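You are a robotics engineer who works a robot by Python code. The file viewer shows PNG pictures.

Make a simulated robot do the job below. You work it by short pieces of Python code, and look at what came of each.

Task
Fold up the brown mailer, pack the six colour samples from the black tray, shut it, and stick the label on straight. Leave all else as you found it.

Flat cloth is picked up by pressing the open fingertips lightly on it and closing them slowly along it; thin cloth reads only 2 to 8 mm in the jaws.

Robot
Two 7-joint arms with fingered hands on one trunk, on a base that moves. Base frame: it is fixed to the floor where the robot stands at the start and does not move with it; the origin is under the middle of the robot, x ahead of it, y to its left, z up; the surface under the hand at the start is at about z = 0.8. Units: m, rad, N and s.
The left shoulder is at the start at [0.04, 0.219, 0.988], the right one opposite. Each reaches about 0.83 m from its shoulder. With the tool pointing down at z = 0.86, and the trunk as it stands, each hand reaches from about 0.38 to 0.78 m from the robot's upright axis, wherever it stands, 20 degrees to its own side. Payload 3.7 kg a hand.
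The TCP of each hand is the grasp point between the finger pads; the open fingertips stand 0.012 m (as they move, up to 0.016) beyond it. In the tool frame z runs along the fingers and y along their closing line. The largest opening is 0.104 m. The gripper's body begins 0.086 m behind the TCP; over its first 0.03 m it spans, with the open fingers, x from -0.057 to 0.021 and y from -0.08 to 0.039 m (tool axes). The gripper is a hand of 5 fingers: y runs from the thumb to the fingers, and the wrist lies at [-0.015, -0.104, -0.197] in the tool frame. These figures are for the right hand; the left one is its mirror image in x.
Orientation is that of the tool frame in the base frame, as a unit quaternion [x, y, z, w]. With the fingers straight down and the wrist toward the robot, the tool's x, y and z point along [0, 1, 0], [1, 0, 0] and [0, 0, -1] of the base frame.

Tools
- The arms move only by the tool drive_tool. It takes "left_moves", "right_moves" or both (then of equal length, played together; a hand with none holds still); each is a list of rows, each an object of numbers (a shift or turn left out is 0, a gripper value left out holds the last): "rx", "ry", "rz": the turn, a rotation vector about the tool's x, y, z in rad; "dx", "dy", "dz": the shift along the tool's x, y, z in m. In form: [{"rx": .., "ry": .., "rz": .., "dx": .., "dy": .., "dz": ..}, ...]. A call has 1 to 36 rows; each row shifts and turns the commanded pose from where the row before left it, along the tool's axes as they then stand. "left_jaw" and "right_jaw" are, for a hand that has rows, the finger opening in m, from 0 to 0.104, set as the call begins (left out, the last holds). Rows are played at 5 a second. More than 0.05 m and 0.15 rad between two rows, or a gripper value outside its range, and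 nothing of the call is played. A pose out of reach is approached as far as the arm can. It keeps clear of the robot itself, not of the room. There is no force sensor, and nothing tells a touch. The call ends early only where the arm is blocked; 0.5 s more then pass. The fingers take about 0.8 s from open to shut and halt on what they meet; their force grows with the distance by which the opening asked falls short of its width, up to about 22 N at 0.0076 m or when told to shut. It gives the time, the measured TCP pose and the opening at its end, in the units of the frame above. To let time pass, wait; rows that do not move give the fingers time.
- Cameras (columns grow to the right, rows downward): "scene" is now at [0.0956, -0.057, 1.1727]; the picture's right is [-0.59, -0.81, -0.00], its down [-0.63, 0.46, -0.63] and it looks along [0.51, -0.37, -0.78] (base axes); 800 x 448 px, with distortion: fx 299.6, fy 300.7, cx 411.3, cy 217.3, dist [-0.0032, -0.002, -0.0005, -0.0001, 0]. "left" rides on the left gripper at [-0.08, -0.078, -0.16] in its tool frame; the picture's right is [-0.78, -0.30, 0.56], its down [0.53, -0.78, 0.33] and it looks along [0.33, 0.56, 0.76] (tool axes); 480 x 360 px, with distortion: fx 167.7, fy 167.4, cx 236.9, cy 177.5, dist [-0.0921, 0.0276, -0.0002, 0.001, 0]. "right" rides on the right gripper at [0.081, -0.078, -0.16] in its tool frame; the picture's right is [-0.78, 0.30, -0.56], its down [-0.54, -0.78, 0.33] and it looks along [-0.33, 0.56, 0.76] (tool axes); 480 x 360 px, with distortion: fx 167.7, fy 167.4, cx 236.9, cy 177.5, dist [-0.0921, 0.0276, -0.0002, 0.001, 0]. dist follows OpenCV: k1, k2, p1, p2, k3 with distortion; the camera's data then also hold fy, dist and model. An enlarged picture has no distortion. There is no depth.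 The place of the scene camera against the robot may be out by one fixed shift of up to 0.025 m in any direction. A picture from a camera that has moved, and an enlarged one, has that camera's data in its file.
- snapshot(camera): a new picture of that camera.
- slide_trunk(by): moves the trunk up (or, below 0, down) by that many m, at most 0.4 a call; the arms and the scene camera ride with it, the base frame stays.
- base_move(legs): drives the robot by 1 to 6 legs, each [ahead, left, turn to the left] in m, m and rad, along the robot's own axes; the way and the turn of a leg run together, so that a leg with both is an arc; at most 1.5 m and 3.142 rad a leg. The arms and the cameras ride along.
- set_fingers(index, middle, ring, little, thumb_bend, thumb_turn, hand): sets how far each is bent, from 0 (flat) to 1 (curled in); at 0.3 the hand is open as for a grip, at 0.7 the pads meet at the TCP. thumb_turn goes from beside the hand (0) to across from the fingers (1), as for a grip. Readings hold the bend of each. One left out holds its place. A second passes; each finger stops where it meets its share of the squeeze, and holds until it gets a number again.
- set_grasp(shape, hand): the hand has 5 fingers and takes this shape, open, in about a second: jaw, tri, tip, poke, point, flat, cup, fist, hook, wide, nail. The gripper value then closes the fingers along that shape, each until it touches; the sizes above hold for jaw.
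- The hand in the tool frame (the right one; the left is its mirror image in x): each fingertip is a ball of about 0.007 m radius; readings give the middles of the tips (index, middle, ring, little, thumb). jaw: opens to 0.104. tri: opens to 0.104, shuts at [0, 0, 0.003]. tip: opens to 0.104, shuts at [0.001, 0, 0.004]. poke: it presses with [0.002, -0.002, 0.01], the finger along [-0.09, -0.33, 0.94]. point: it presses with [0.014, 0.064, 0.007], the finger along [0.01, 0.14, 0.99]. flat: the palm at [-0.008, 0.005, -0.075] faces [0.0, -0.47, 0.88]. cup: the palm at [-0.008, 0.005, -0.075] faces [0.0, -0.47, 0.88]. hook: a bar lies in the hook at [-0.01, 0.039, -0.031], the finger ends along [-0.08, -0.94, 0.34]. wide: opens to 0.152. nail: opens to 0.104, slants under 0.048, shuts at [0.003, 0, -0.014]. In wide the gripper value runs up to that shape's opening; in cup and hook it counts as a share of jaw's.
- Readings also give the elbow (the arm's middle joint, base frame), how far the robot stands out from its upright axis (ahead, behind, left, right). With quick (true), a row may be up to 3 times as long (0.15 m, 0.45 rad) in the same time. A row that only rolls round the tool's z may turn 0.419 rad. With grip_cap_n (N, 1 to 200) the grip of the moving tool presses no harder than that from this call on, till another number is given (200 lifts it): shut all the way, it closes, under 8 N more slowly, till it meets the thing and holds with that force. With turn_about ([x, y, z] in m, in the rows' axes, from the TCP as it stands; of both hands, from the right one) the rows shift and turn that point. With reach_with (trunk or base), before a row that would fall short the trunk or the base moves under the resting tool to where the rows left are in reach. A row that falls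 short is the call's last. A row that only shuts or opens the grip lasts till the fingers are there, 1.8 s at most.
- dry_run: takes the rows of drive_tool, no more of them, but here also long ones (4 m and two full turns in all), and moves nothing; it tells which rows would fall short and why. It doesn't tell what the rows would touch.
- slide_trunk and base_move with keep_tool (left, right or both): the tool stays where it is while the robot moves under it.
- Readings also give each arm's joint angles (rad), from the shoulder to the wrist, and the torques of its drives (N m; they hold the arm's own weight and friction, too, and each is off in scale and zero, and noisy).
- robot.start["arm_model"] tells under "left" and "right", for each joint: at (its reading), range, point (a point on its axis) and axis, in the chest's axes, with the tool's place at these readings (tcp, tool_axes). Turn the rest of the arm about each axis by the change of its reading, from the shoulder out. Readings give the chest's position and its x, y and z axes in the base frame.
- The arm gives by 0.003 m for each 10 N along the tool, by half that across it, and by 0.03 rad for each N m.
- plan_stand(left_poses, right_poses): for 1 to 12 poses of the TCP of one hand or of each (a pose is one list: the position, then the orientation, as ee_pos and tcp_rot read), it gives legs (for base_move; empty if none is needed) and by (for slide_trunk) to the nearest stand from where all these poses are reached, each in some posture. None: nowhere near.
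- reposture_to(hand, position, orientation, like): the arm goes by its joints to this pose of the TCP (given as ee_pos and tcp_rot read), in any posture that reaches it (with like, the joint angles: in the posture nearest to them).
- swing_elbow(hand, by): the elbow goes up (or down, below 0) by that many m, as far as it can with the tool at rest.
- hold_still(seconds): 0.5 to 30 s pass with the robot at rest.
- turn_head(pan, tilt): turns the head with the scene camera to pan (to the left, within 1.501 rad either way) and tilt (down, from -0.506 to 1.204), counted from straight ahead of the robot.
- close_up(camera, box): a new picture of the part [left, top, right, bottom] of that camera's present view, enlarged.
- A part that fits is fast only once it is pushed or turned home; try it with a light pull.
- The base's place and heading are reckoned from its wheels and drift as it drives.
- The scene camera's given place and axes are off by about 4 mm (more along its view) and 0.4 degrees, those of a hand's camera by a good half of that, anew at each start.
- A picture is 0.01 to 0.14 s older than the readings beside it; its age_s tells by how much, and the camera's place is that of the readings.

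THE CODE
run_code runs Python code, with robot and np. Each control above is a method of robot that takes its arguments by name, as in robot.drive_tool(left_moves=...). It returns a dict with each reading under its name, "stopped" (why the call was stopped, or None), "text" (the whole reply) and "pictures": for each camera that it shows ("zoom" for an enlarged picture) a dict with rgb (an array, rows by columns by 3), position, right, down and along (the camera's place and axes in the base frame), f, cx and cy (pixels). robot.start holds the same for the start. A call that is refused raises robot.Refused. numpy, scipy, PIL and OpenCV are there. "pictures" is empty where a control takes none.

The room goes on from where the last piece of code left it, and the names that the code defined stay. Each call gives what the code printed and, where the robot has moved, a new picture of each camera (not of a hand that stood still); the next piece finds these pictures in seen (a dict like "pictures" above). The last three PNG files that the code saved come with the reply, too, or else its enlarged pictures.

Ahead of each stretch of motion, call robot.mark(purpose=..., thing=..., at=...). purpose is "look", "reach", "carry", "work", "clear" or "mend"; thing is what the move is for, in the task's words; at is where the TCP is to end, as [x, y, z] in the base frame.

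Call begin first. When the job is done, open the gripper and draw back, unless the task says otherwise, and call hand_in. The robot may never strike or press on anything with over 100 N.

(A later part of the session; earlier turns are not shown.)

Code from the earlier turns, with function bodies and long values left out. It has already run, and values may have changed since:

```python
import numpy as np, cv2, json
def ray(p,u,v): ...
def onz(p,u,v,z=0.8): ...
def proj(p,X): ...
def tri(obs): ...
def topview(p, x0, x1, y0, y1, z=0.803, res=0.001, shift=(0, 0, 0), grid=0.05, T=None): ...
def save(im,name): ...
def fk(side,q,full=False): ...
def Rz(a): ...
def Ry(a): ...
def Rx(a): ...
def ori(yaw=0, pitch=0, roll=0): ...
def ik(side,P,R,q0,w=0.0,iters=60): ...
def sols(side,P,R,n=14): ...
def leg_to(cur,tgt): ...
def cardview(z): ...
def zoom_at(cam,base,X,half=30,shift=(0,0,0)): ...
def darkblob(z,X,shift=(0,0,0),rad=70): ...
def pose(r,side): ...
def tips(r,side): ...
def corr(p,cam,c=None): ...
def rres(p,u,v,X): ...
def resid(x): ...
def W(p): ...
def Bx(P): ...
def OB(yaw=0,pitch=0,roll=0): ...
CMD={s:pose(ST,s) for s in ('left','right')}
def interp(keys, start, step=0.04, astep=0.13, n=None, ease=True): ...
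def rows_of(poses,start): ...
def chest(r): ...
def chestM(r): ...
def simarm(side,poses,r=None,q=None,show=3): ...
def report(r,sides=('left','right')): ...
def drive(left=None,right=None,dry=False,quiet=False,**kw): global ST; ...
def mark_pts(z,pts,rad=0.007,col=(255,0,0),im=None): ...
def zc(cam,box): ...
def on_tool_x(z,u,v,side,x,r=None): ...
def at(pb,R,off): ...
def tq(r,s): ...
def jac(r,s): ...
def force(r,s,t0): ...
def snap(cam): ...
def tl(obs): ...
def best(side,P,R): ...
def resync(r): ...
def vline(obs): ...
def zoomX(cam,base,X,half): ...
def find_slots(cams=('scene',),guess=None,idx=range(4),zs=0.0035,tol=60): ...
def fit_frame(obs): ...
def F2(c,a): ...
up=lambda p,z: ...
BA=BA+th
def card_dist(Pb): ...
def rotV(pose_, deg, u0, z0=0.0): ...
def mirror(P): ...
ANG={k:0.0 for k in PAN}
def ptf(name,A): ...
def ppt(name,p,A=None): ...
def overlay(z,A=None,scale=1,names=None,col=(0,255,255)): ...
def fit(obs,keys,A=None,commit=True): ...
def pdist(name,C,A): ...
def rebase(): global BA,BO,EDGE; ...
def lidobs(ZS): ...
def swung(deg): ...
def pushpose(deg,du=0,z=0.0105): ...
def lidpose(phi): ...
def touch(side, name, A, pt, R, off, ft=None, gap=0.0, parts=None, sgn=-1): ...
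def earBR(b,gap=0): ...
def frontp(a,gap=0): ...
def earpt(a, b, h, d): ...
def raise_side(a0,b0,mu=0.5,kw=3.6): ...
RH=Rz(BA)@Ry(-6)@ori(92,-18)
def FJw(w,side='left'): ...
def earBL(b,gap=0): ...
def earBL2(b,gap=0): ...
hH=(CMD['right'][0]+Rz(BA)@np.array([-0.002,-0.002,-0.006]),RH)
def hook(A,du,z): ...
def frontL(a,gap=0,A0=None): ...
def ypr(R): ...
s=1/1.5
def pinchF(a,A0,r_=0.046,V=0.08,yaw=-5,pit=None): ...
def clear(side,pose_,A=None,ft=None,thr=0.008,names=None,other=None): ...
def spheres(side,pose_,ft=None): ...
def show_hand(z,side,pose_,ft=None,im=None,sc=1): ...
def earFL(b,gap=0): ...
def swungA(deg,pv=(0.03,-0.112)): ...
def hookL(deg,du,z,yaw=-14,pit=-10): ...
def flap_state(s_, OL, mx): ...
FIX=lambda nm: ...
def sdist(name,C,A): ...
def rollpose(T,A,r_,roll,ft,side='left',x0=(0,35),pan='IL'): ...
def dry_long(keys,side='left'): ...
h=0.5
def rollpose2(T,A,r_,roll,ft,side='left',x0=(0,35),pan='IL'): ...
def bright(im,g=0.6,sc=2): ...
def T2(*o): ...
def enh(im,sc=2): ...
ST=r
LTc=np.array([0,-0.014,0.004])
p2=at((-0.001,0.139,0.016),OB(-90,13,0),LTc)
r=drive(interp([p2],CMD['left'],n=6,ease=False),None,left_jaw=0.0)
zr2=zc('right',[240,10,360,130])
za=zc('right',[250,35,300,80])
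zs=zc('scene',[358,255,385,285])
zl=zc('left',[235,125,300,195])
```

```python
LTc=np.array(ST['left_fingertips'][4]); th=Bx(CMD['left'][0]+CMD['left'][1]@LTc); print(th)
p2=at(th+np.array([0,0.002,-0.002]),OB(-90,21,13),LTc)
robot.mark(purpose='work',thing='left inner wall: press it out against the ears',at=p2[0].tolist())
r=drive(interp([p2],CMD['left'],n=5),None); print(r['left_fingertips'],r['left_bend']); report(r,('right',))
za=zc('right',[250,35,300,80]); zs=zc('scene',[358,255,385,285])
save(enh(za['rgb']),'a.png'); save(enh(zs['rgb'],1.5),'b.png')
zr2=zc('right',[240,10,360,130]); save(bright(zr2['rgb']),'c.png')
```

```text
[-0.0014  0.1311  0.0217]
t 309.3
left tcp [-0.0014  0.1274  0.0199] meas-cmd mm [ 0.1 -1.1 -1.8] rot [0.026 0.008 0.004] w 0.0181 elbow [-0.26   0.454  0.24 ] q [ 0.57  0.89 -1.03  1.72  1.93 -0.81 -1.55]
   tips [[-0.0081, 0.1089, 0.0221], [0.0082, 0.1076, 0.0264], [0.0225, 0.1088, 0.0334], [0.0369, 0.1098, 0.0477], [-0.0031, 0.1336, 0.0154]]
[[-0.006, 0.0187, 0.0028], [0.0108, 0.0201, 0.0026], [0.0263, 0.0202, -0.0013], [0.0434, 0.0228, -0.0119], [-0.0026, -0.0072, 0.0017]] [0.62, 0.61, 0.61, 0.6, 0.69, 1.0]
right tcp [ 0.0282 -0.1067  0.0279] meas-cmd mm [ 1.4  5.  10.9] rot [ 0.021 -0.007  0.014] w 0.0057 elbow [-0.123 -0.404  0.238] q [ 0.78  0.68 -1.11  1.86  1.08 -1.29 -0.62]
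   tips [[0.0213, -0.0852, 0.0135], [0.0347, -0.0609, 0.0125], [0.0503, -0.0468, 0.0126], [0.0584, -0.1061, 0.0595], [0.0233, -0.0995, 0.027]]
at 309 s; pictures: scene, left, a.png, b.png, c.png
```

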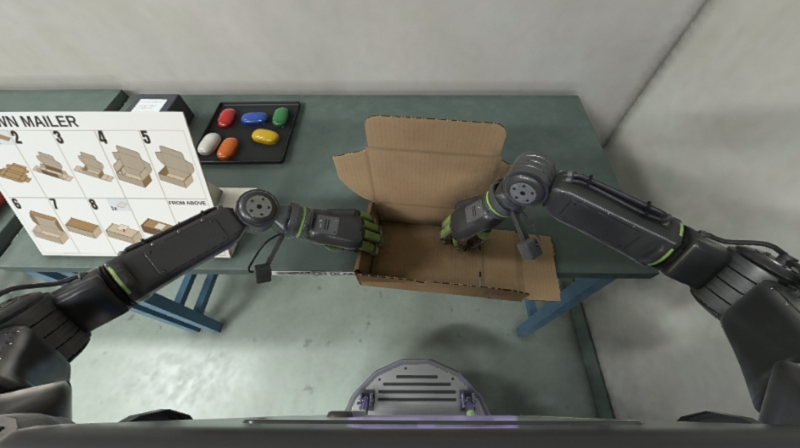

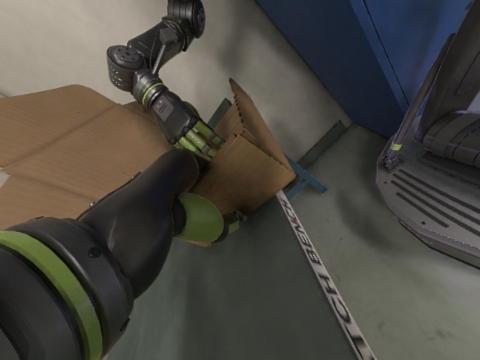

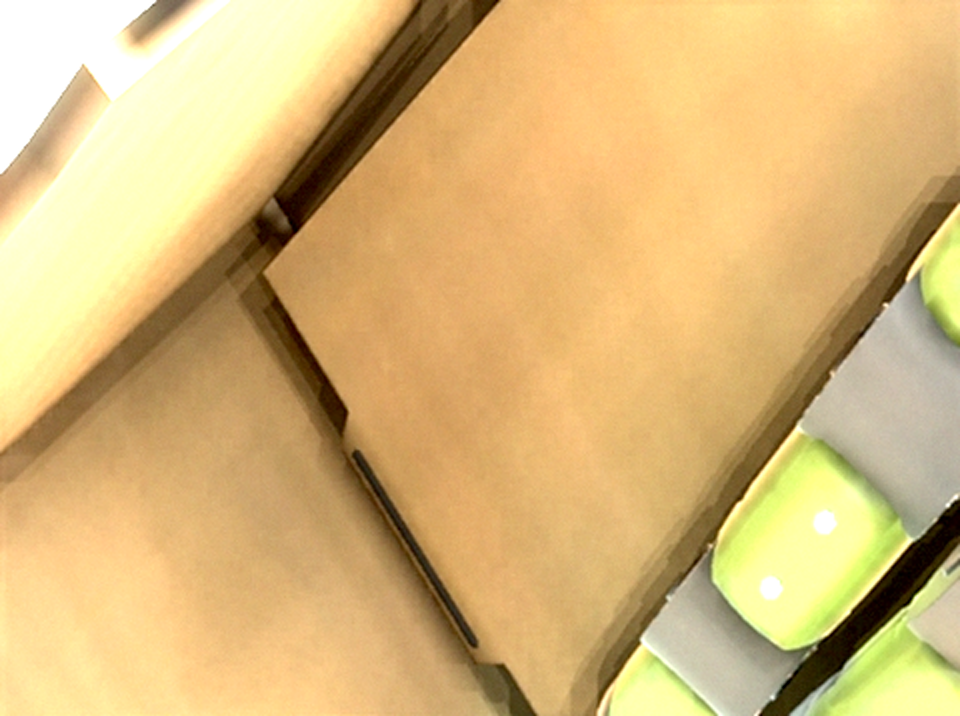

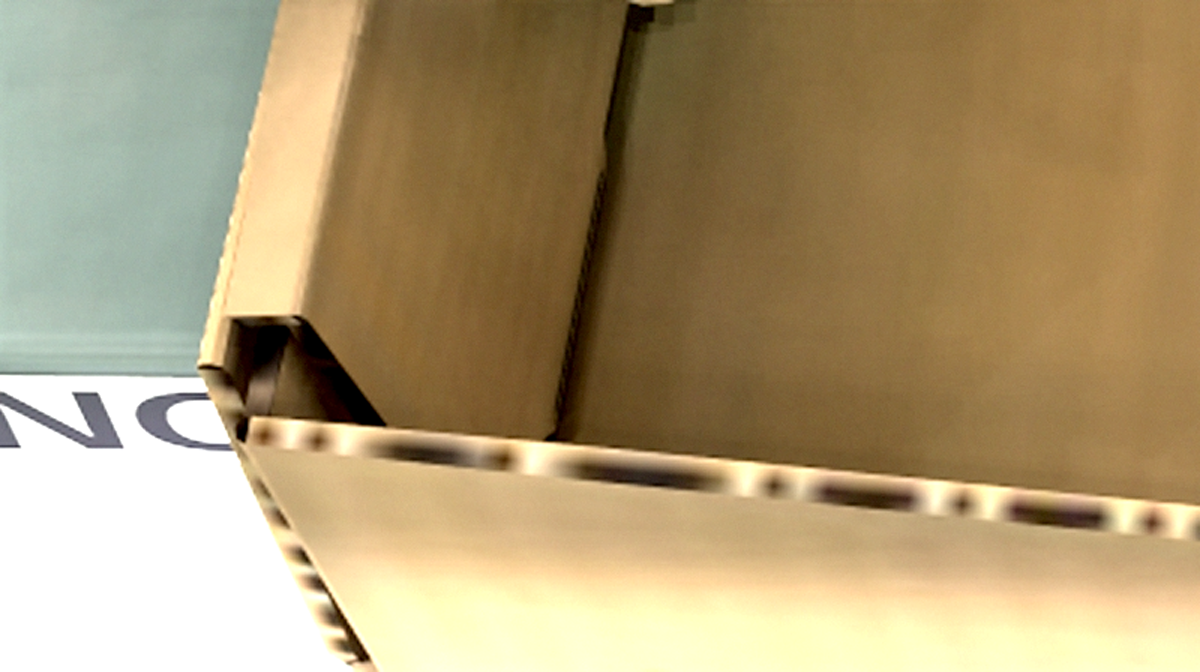

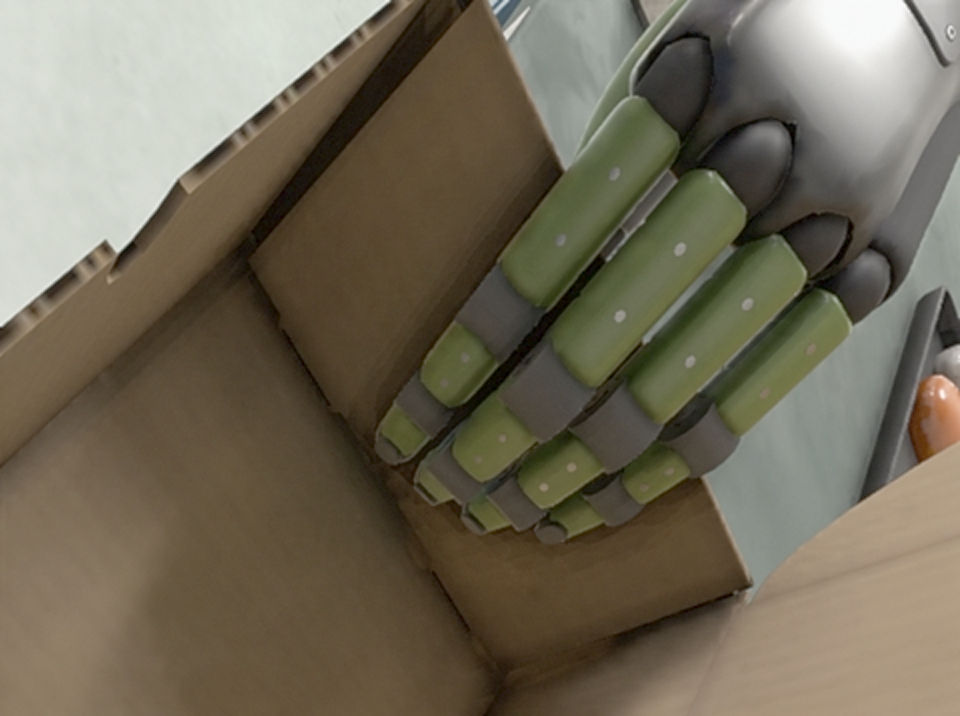

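```python
t0=np.array(ST['left_joint torques'])
hHH=(hH[0]+Rz(BA)@np.array([-0.001,-0.002,-0.004]),RH)
tg=(CMD['left'][0]+Rz(BA)@np.array([0,0.008,0.0]),CMD['left'][1])
robot.mark(purpose='work',thing='left inner wall: press it out against the ears',at=tg[0].tolist())
r=drive([CMD['left']]+interp([tg],CMD['left'],n=4),interp([hHH],CMD['right'],n=2)); print(r['left_fingertips'],r['left_bend']); print('dF',force(r,'left',t0)@Rz(BA))
za=zc('right',[250,35,300,80]); zs=zc('scene',[358,255,385,285])
save(enh(za['rgb']),'a.png'); save(enh(zs['rgb'],1.5),'b.png')
```

```text
t 310.6
left tcp [-0.0019  0.1309  0.0214] meas-cmd mm [-0.5 -5.6 -0.3] rot [0.03  0.011 0.006] w 0.0179 elbow [-0.256  0.451  0.243] q [ 0.57  0.9  -1.02  1.72  1.93 -0.82 -1.55]
   tips [[-0.0085, 0.1123, 0.0236], [0.0071, 0.11, 0.0279], [0.0232, 0.1114, 0.0347], [0.0349, 0.114, 0.0487], [-0.0023, 0.1366, 0.0179]]
right tcp [ 0.0287 -0.1048  0.0267] meas-cmd mm [ 2.9  8.9 13.7] rot [ 0.03  -0.011  0.022] w 0.0059 elbow [-0.123 -0.404  0.238] q [ 0.77  0.68 -1.11  1.86  1.08 -1.28 -0.63]
   tips [[0.0217, -0.0833, 0.0125], [0.0349, -0.0581, 0.0115], [0.0504, -0.0447, 0.012], [0.0587, -0.1043, 0.0584], [0.0237, -0.0977, 0.0258]]
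[[-0.006, 0.0187, 0.0028], [0.0102, 0.0212, 0.0027], [0.0274, 0.0209, -0.0008], [0.0418, 0.0221, -0.0122], [-0.0011, -0.0065, 0.0013]] [0.61, 0.6, 0.6, 0.6, 0.71, 1.0]
dF [-1.0645  8.7634  0.1   ]
at 311 s; pictures: scene, left, a.png, b.png
```

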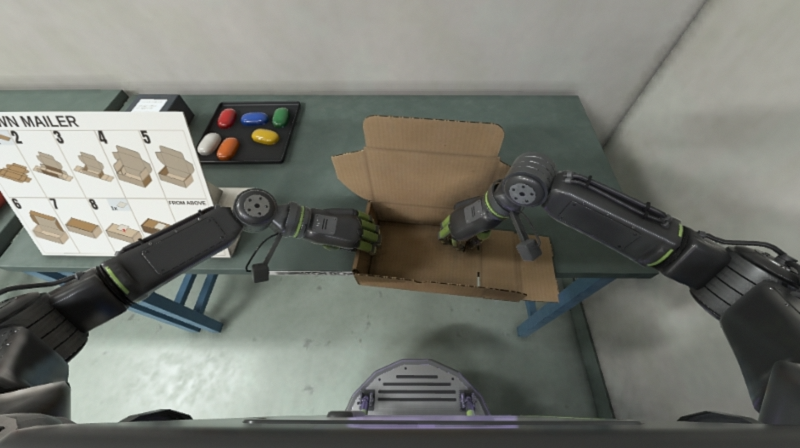

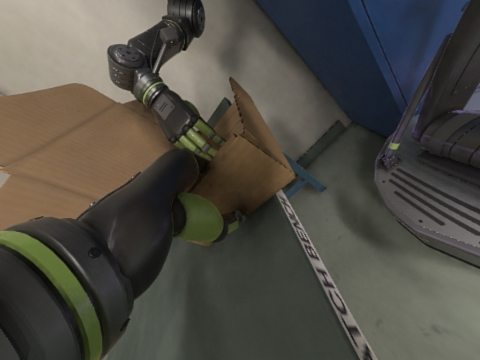

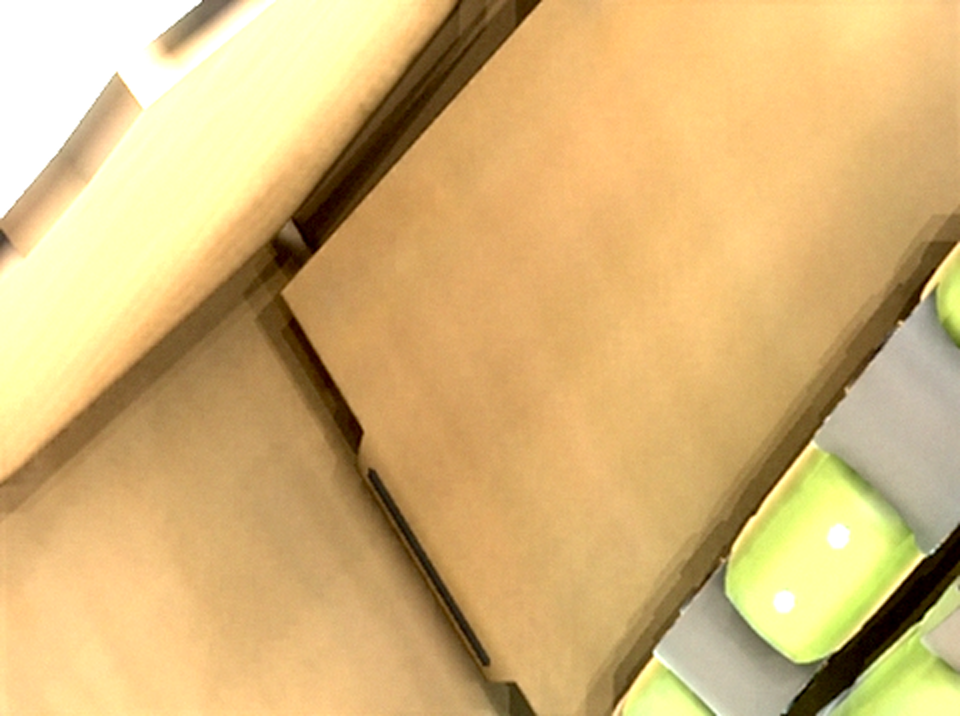

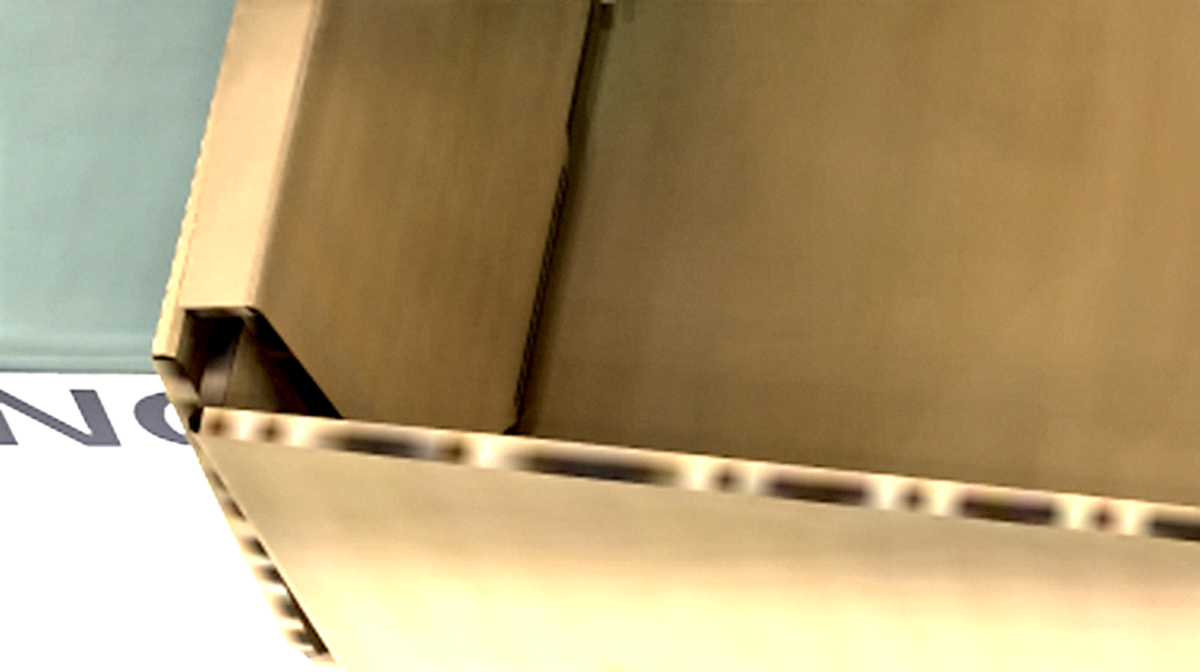

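```python
z1=zc('scene',[280,130,560,340]); zl=zc('left',[150,100,330,260]); zr2=zc('right',[240,10,360,130])
save(cv2.resize(z1['rgb'],None,fx=1.5,fy=1.5),'a.png'); save(bright(zl['rgb']),'b.png'); save(bright(zr2['rgb']),'c.png')
```

```text
at 311 s; pictures: a.png, b.png, c.png
```

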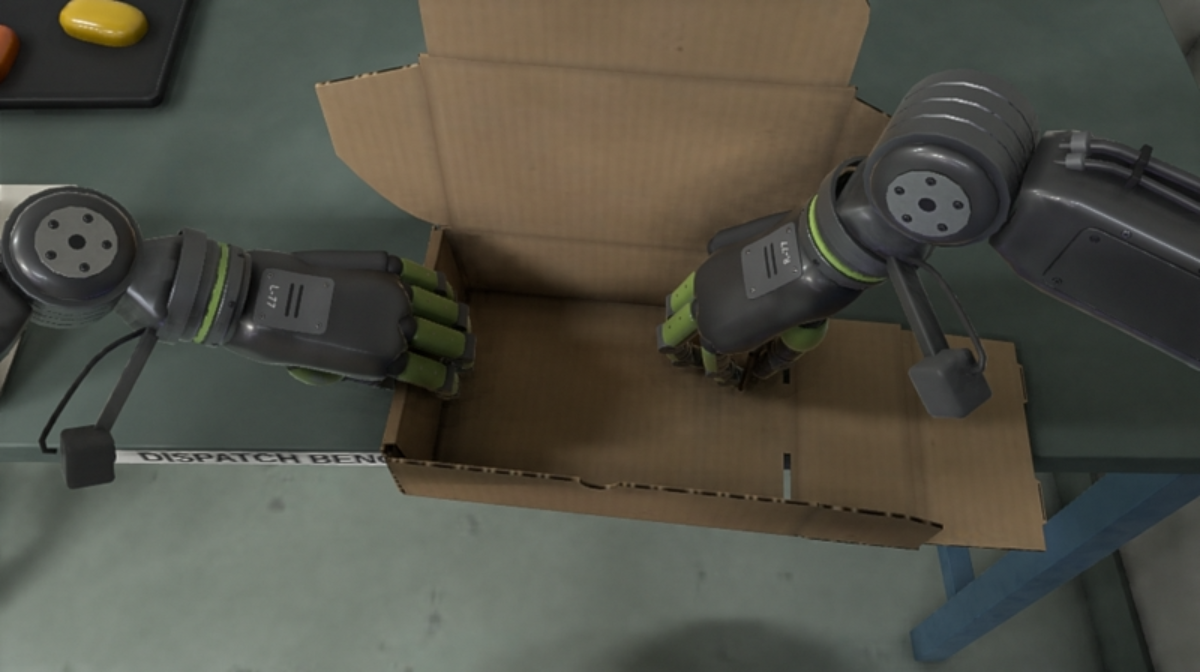

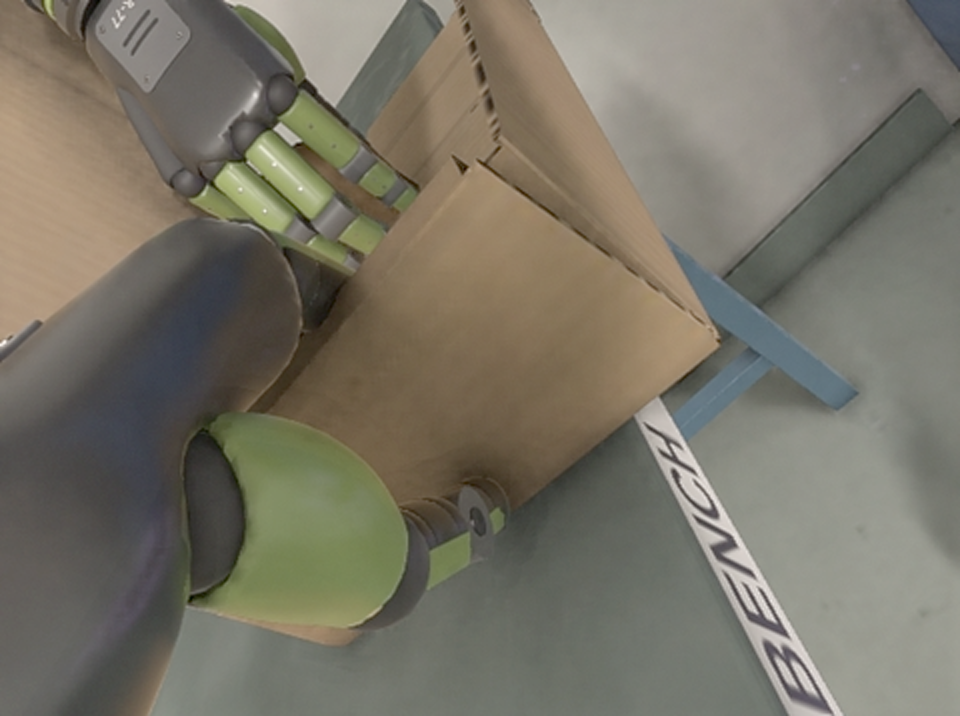

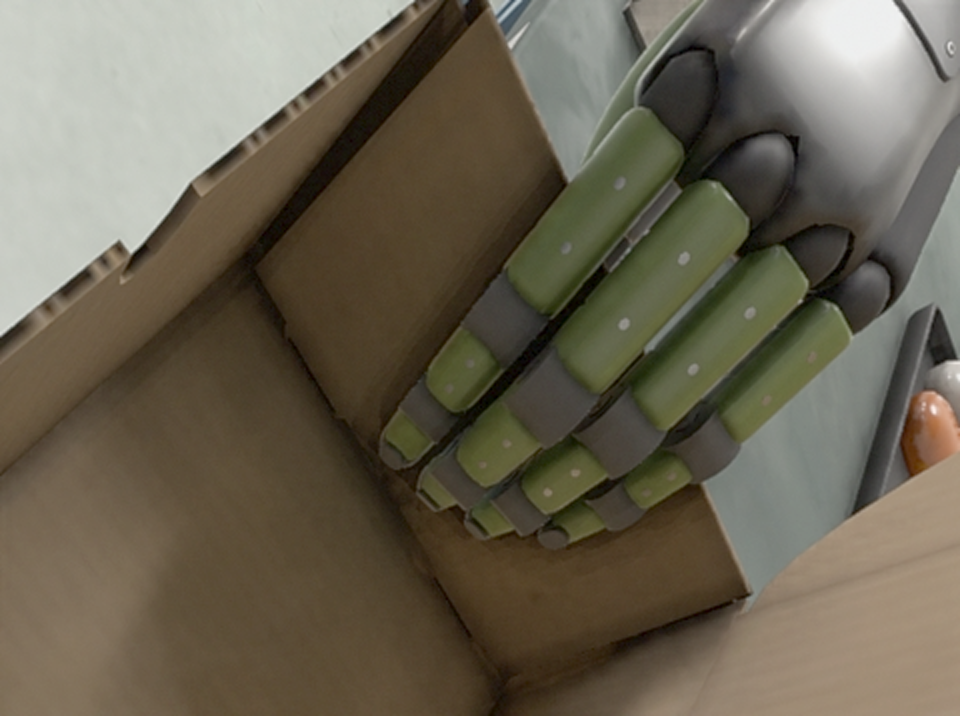

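```python
obs=[(z1,1045*s,549*s,'IR',(-0.074,-0.278)),(z1,1014*s,343*s,'IR',(0.074,-0.278)),(z1,316*s,86*s,'DL',(0.277,0.179)),(z1,787*s,477*s,'base',(-0.042,-0.1194)),(z1,941*s,526*s,'FR',(-0.135,-0.198)),
(zl,717*h,343*h,'OL',(-0.079,0.126,-0.0015)),(zl,475*h,163*h,'OL',(-0.079,0.2,-0.0015)),(zl,455*h,157*h,'TL',(-0.0765,0.207,-0.0015)),(zs,152*s,356*s,'OL',(-0.079,0.2,-0.0015)),(zs,256*s,308*s,'TL',(-0.0765,0.207,-0.0015)),(zs,310*s,660*s,'OL',(-0.079,0.126,-0.0015)),
(zs,568*s,165*s,'IL',(-0.028,0.281,-0.0015)),(za,492*h,682*h,'IL',(-0.028,0.281,-0.0015)),(za,283*h,292*h,'IL',(-0.074,0.278,-0.0015)),(zr2,745*h,597*h,'IL',(0.0765,0.207,-0.0015)),(zs,205*s,410*s,'F',(-0.1525,0.123,0.0015))]
A=fit(obs,['x','y','z','yaw','F','B','lid','OL','TL','IL'],dict(ANG,OL=90,TL=88,IL=85,F=85),commit=False)
save(show_hand(zl,'left',pose(ST,'left'),None,overlay(zl,A,2),2),'b.png'); save(overlay(zs,A,1.5),'a.png')
C,rad,nm=spheres('left',pose(ST,'left'))
for n in ('OL','TL','IL'):
    d=pdist(n,C,A)-rad-0.0005; o=np.argsort(d)[:6]; print(n,[(nm[i],round(d[i]*1000,1),C[i][2].round(3)) for i in o])
print('tab',ppt('IL',(-0.028,0.281),A),'slot',ppt('base',(-0.028,0.1194),A))
```

```text
{'x': 0.0009, 'y': 0.0033, 'z': 0.0009, 'yaw': -1.4, 'F': 84.1, 'B': 88.6, 'lid': 0.5, 'OL': 89.3, 'TL': 91.1, 'IL': 84.8} res mm [1.1 1.3 0.  0.5 2.1 0.8 1.  0.9 1.8 0.3 1.1 1.  0.6 1.5 0.5 0.3]
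OL [('f3', np.float64(-3.9), np.float64(0.082)), ('tip4', np.float64(-2.5), np.float64(0.018)), ('f3', np.float64(-1.4), np.float64(0.071)), ('f0', np.float64(-0.2), np.float64(0.074)), ('f3', np.float64(2.3), np.float64(0.06)), ('f0', np.float64(2.7), np.float64(0.06))]
TL [('f3', np.float64(-6.3), np.float64(0.082)), ('f0', np.float64(-6.1), np.float64(0.074)), ('f3', np.float64(-3.6), np.float64(0.071)), ('f2', np.float64(0.9), np.float64(0.087)), ('f0', np.float64(1.3), np.float64(0.089)), ('f2', np.float64(2.1), np.float64(0.074))]
IL [('f3', np.float64(-8.9), np.float64(0.071)), ('f0', np.float64(-7.5), np.float64(0.074)), ('f3', np.float64(-6.0), np.float64(0.082)), ('f3', np.float64(-5.9), np.float64(0.06)), ('f0', np.float64(-5.5), np.float64(0.06)), ('f0', np.float64(-3.7), np.float64(0.048))]
tab [-0.0244  0.1177  0.0032] slot [-0.0242  0.1233  0.0029]
at 311 s; pictures: b.png, a.png
```

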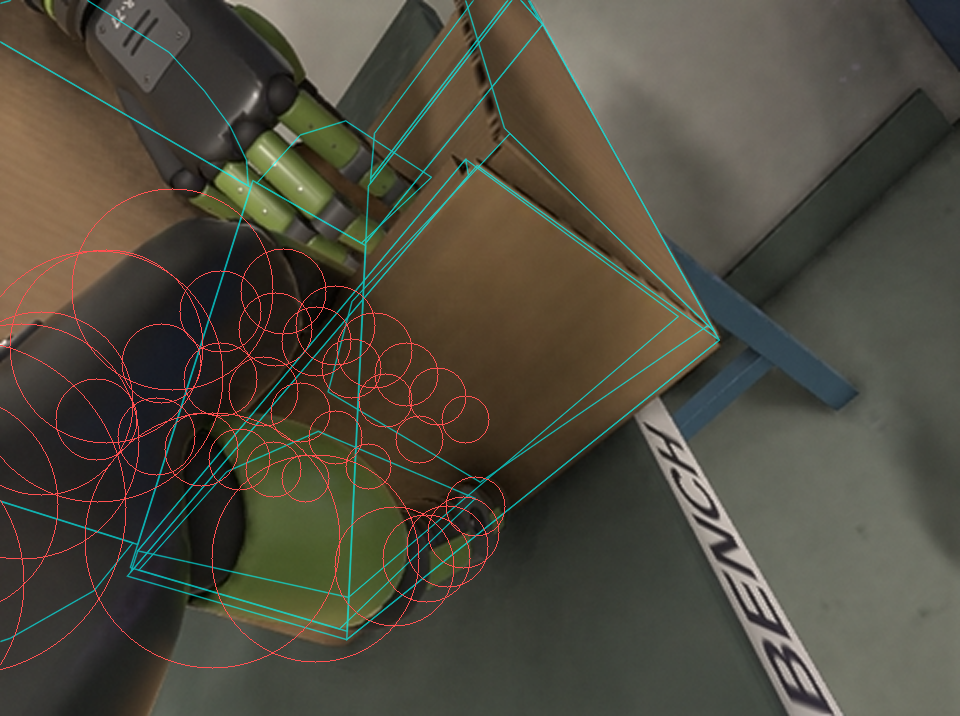

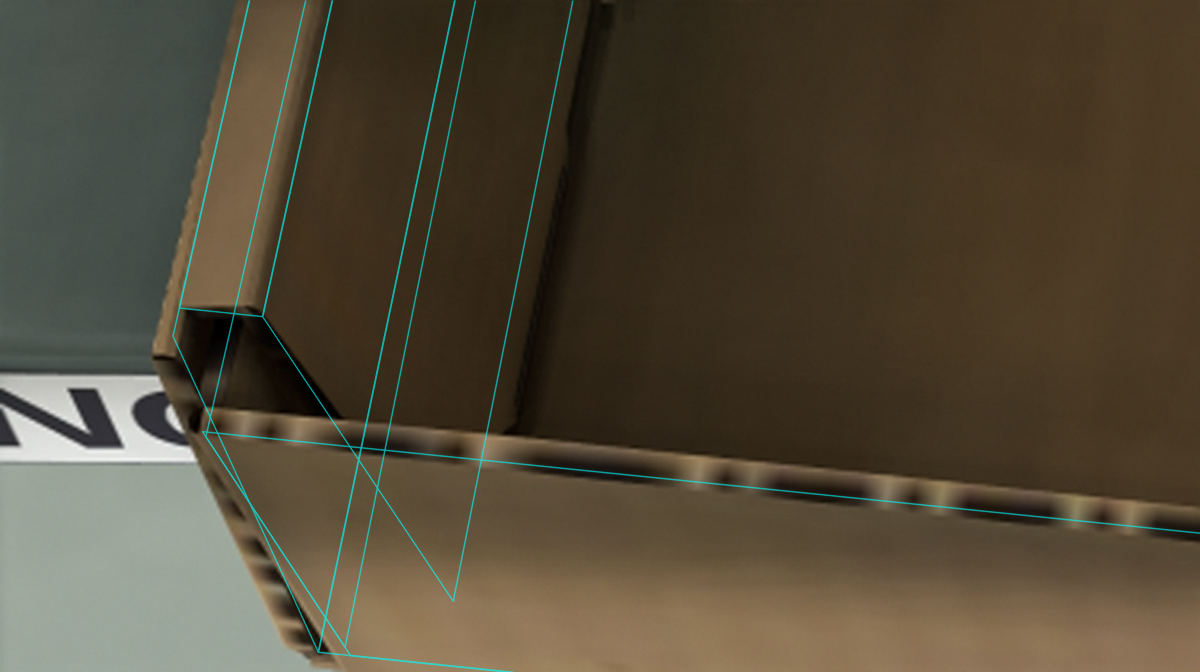

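```python
zs2=zc('scene',[335,222,400,272]); save(bright(zs2['rgb'],0.6,1.5),'a.png'); save(show_hand(zs2,'left',pose(ST,'left'),None,overlay(zs2,A,1.5),1.5),'b.png')
zl2=zc('left',[185,130,250,190]); save(enh(zl2['rgb']),'c.png')
```

```text
at 311 s; pictures: a.png, b.png, c.png
```

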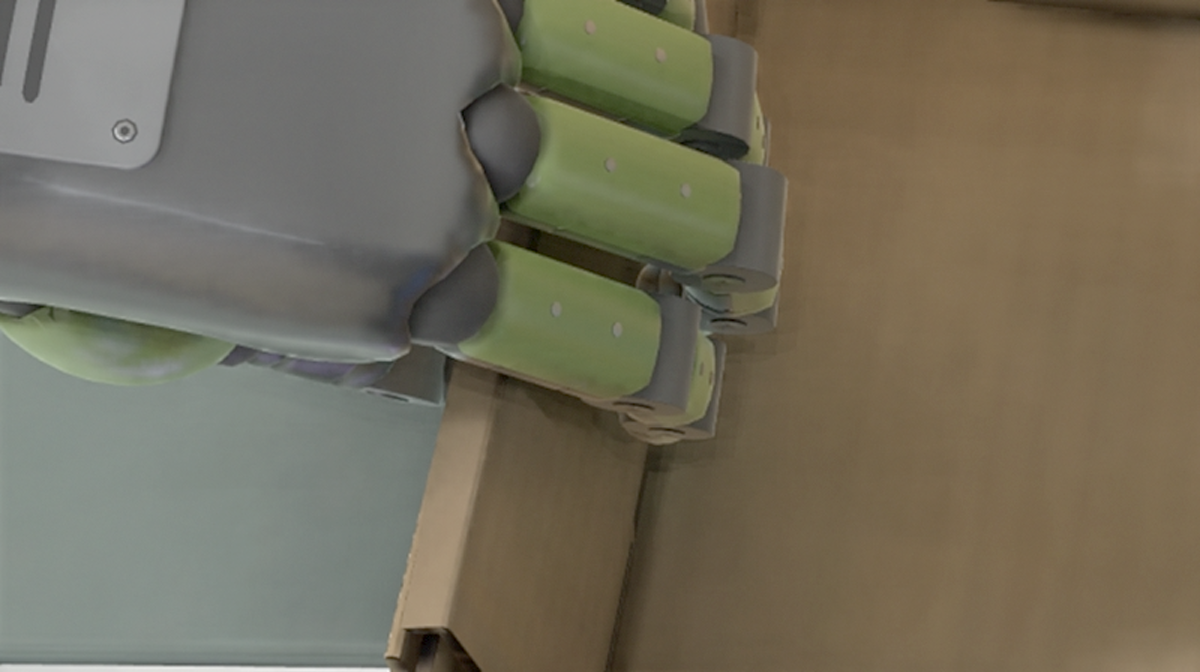

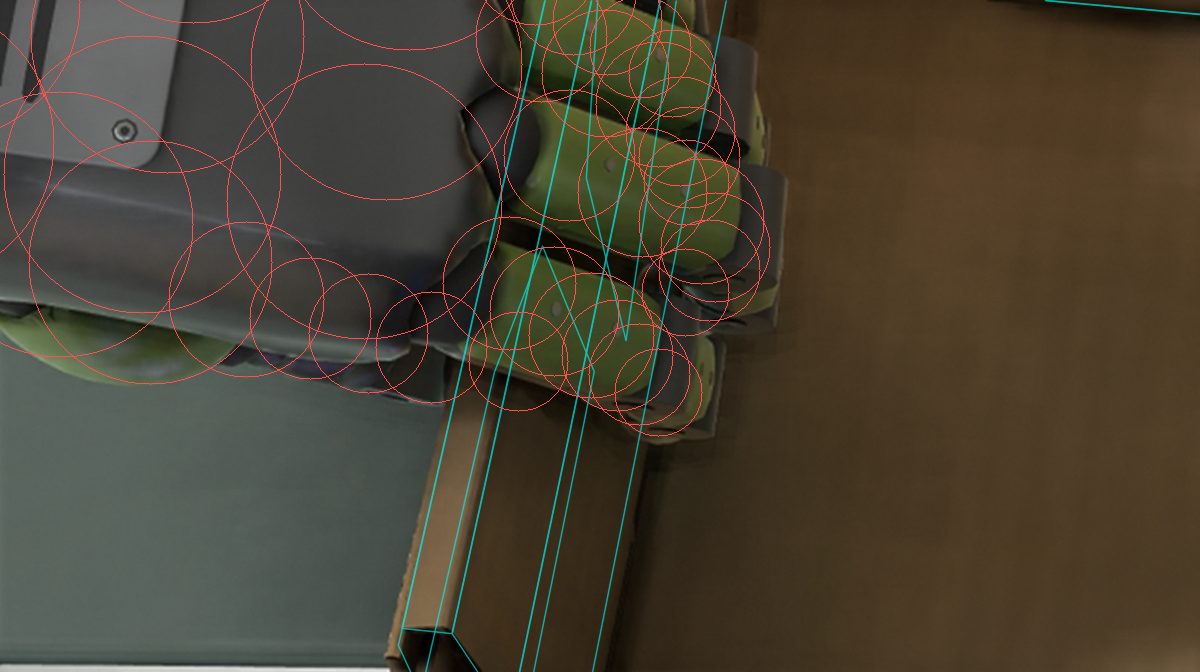

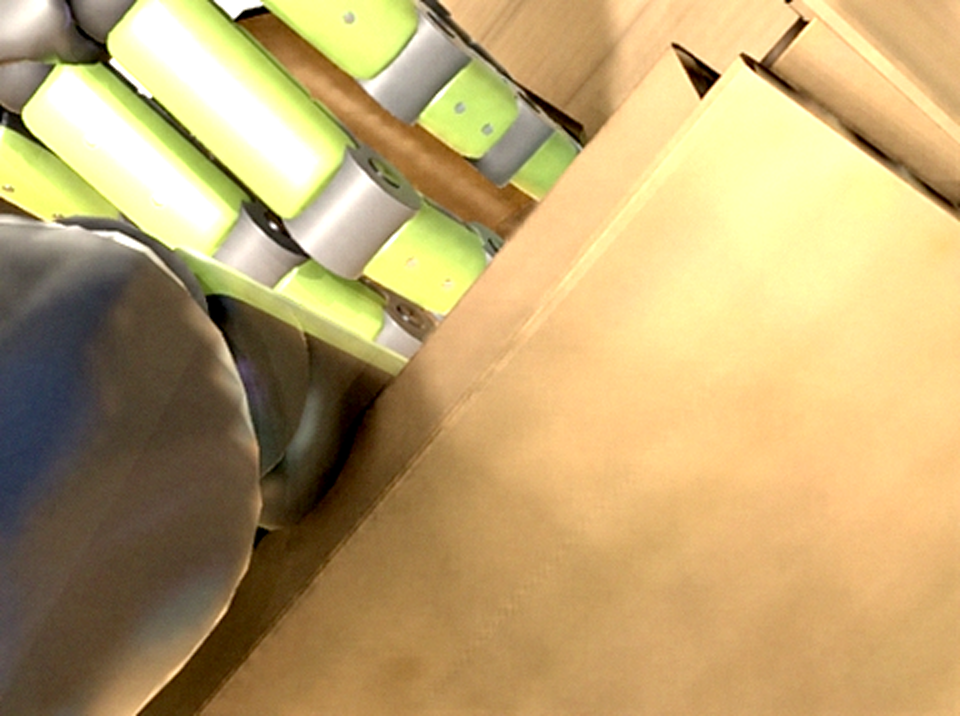

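```python
p1=at((0.000,0.1185,0.0175),OB(-91,-3,0),(0,0,0))
robot.mark(purpose='work',thing='left inner wall: grip it at its foot',at=p1[0].tolist())
Lq=interp([at((0.0,0.120,0.022),OB(-91,9,6),(0,0,0)),p1],CMD['left'],step=0.012,astep=0.12)
r=drive(Lq,None,left_jaw=0.026); print(r['left_fingertips'],r['left_bend']); report(r,('right',))
za=zc('right',[250,35,300,80]); zs=zc('scene',[358,255,385,285]); zr2=zc('right',[240,10,360,130])
save(enh(za['rgb']),'a.png'); save(enh(zs['rgb'],1.5),'b.png'); save(bright(zr2['rgb']),'c.png')
```

```text
t 312.0
left tcp [-0.002   0.1222  0.0178] meas-cmd mm [-2.   3.7  0.3] rot [ 0.    -0.004 -0.003] w 0.0188 elbow [-0.188  0.423  0.265] q [ 0.89  0.76 -1.28  1.74  1.5  -1.03 -0.87]
   tips [[-0.0083, 0.1051, 0.015], [0.0086, 0.1039, 0.0141], [0.0243, 0.102, 0.0176], [0.0393, 0.0987, 0.029], [-0.0034, 0.1363, 0.0157]]
[[-0.006, 0.0174, 0.0019], [0.0109, 0.0183, 0.0028], [0.0267, 0.0197, -0.0007], [0.0418, 0.0221, -0.0122], [-0.0017, -0.0139, 0.0028]] [0.63, 0.62, 0.62, 0.6, 0.65, 1.0]
right tcp [ 0.0286 -0.105   0.0267] meas-cmd mm [ 2.8  8.6 13.7] rot [ 0.028 -0.01   0.017] w 0.006 elbow [-0.125 -0.405  0.235] q [ 0.77  0.68 -1.11  1.86  1.08 -1.28 -0.63]
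   tips [[0.0217, -0.0835, 0.0124], [0.0345, -0.0574, 0.0121], [0.0505, -0.045, 0.0119], [0.0587, -0.1046, 0.0584], [0.0236, -0.0979, 0.0258]]
at 312 s; pictures: scene, left, a.png, b.png, c.png
```

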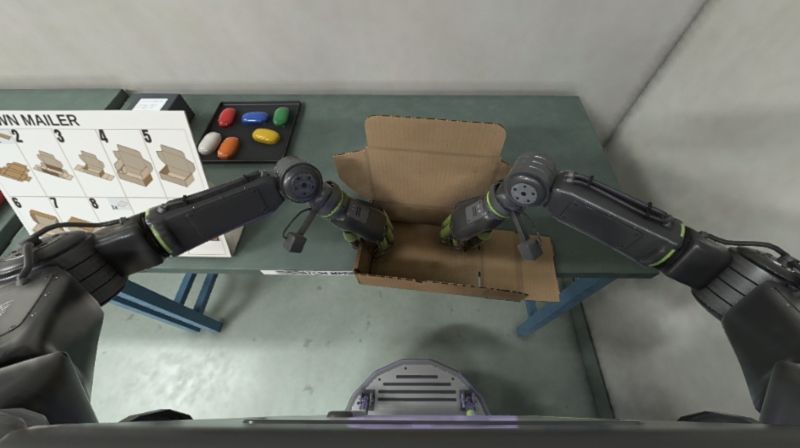

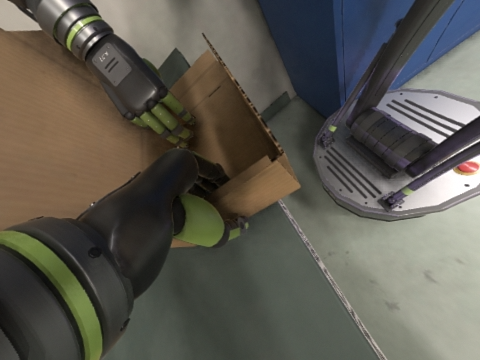

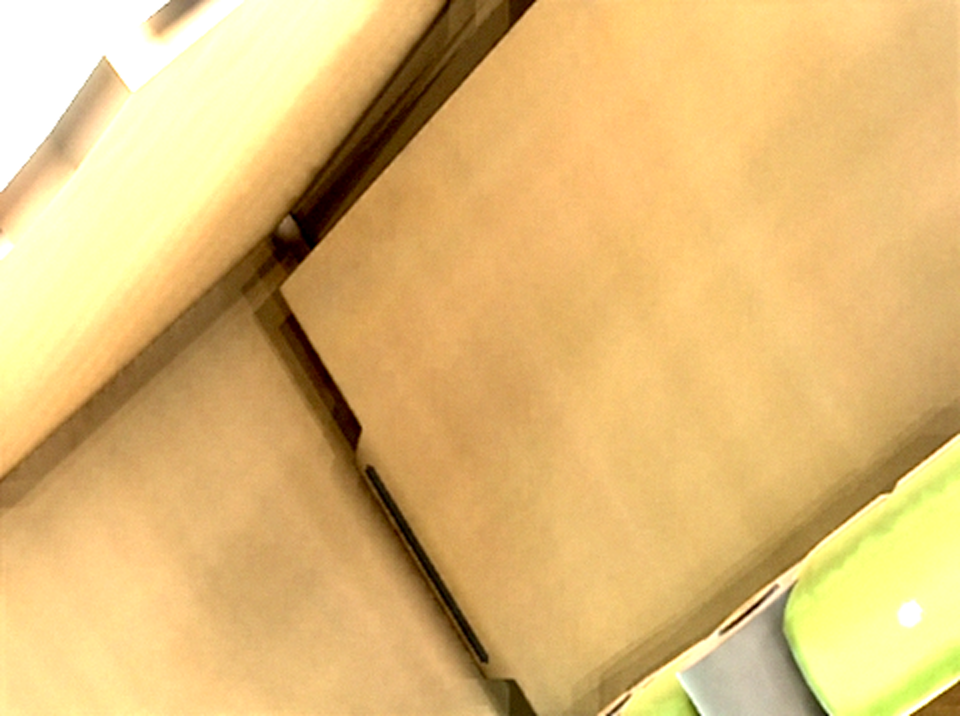

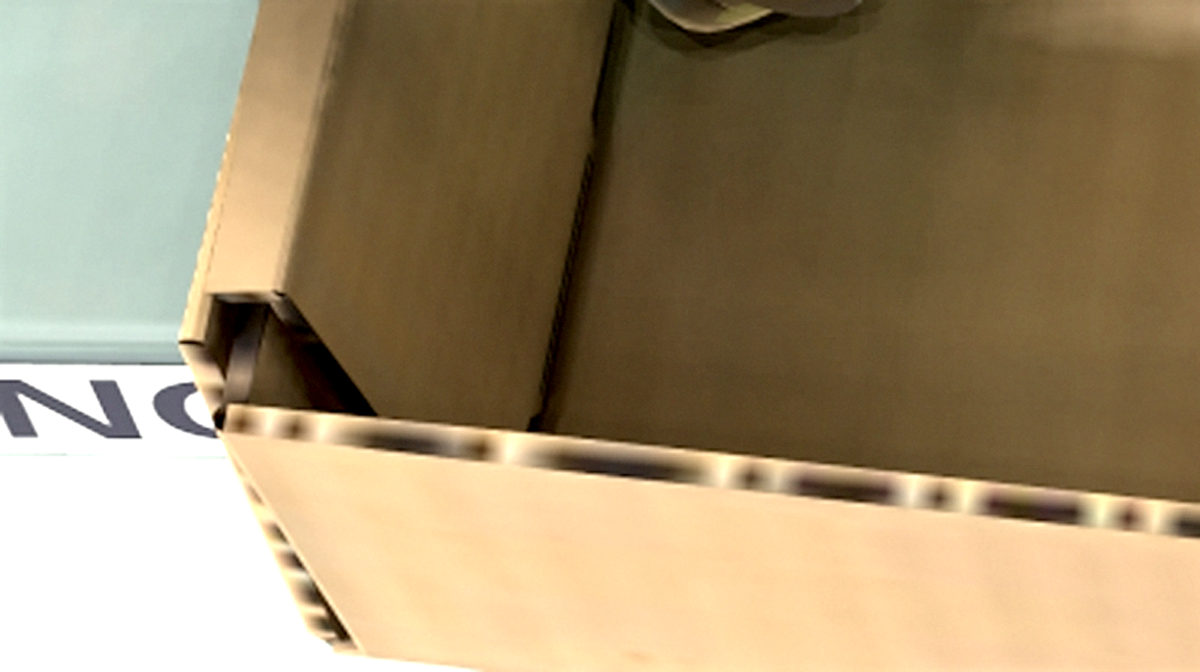

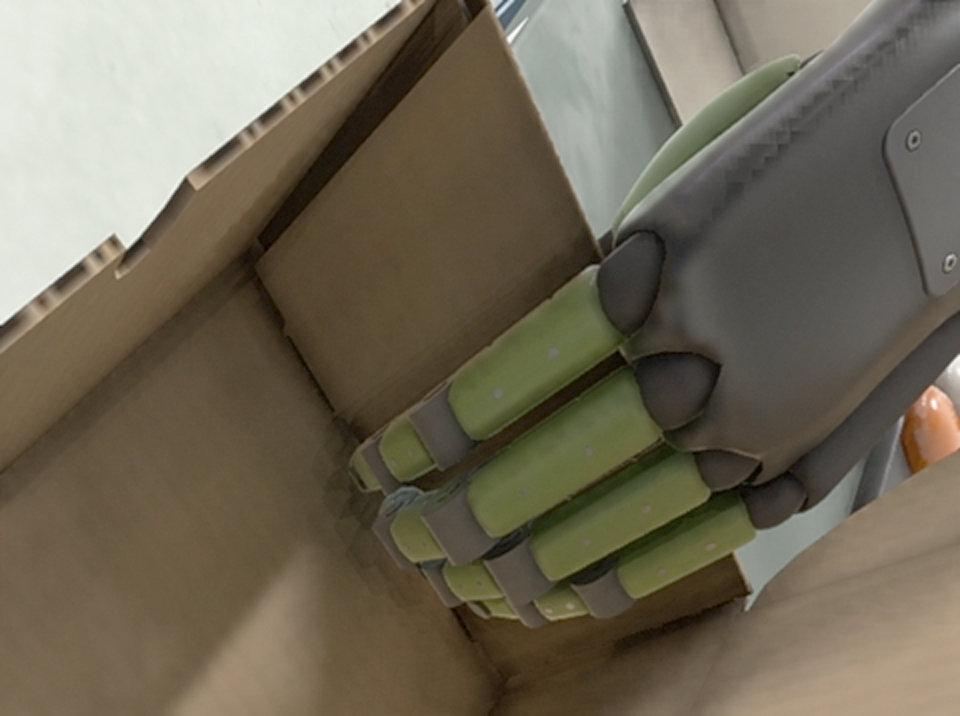

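```python
t0=np.array(ST['left_joint torques'])
p2=at((0.002,0.130,0.0175),OB(-91,4,0),(0,0,0))
robot.mark(purpose='work',thing='left inner wall: press it out against the ears',at=p2[0].tolist())
r=drive(interp([p2],CMD['left'],n=6,ease=False),None,left_jaw=0.0); print(r['left_fingertips'],r['left_bend']); report(r,('right',)); print('dF',force(r,'left',t0)@Rz(BA))
za=zc('right',[250,35,300,80]); zs=zc('scene',[358,255,385,285]); zr2=zc('right',[240,10,360,130])
save(enh(za['rgb']),'a.png'); save(enh(zs['rgb'],1.5),'b.png'); save(bright(zr2['rgb']),'c.png')
```

```text
t 313.6
left tcp [-0.0003  0.1262  0.0175] meas-cmd mm [-2.3 -3.8  0. ] rot [-0.004 -0.008 -0.015] w 0.0072 elbow [-0.204  0.431  0.257] q [ 0.82  0.8  -1.22  1.7   1.66 -0.99 -1.07]
   tips [[-0.006, 0.1178, 0.0159], [0.0103, 0.1164, 0.0158], [0.027, 0.1152, 0.0177], [0.0422, 0.1165, 0.0295], [-0.0002, 0.1352, 0.015]]
[[-0.0054, 0.0084, 0.0022], [0.0109, 0.0093, 0.0025], [0.0277, 0.0101, 0.0008], [0.0429, 0.0092, -0.011], [-0.0002, -0.0091, 0.0018]] [0.69, 0.68, 0.68, 0.69, 0.67, 1.0]
right tcp [ 0.0287 -0.1051  0.0266] meas-cmd mm [ 2.8  8.5 13.6] rot [ 0.031 -0.015  0.02 ] w 0.006 elbow [-0.125 -0.405  0.235] q [ 0.77  0.68 -1.11  1.86  1.08 -1.28 -0.63]
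   tips [[0.0217, -0.0836, 0.0124], [0.035, -0.058, 0.0111], [0.0505, -0.045, 0.012], [0.0585, -0.1047, 0.0584], [0.0236, -0.098, 0.0257]]
dF [-5.0462 15.8122  6.3   ]
at 314 s; pictures: scene, left, a.png, b.png, c.png
```

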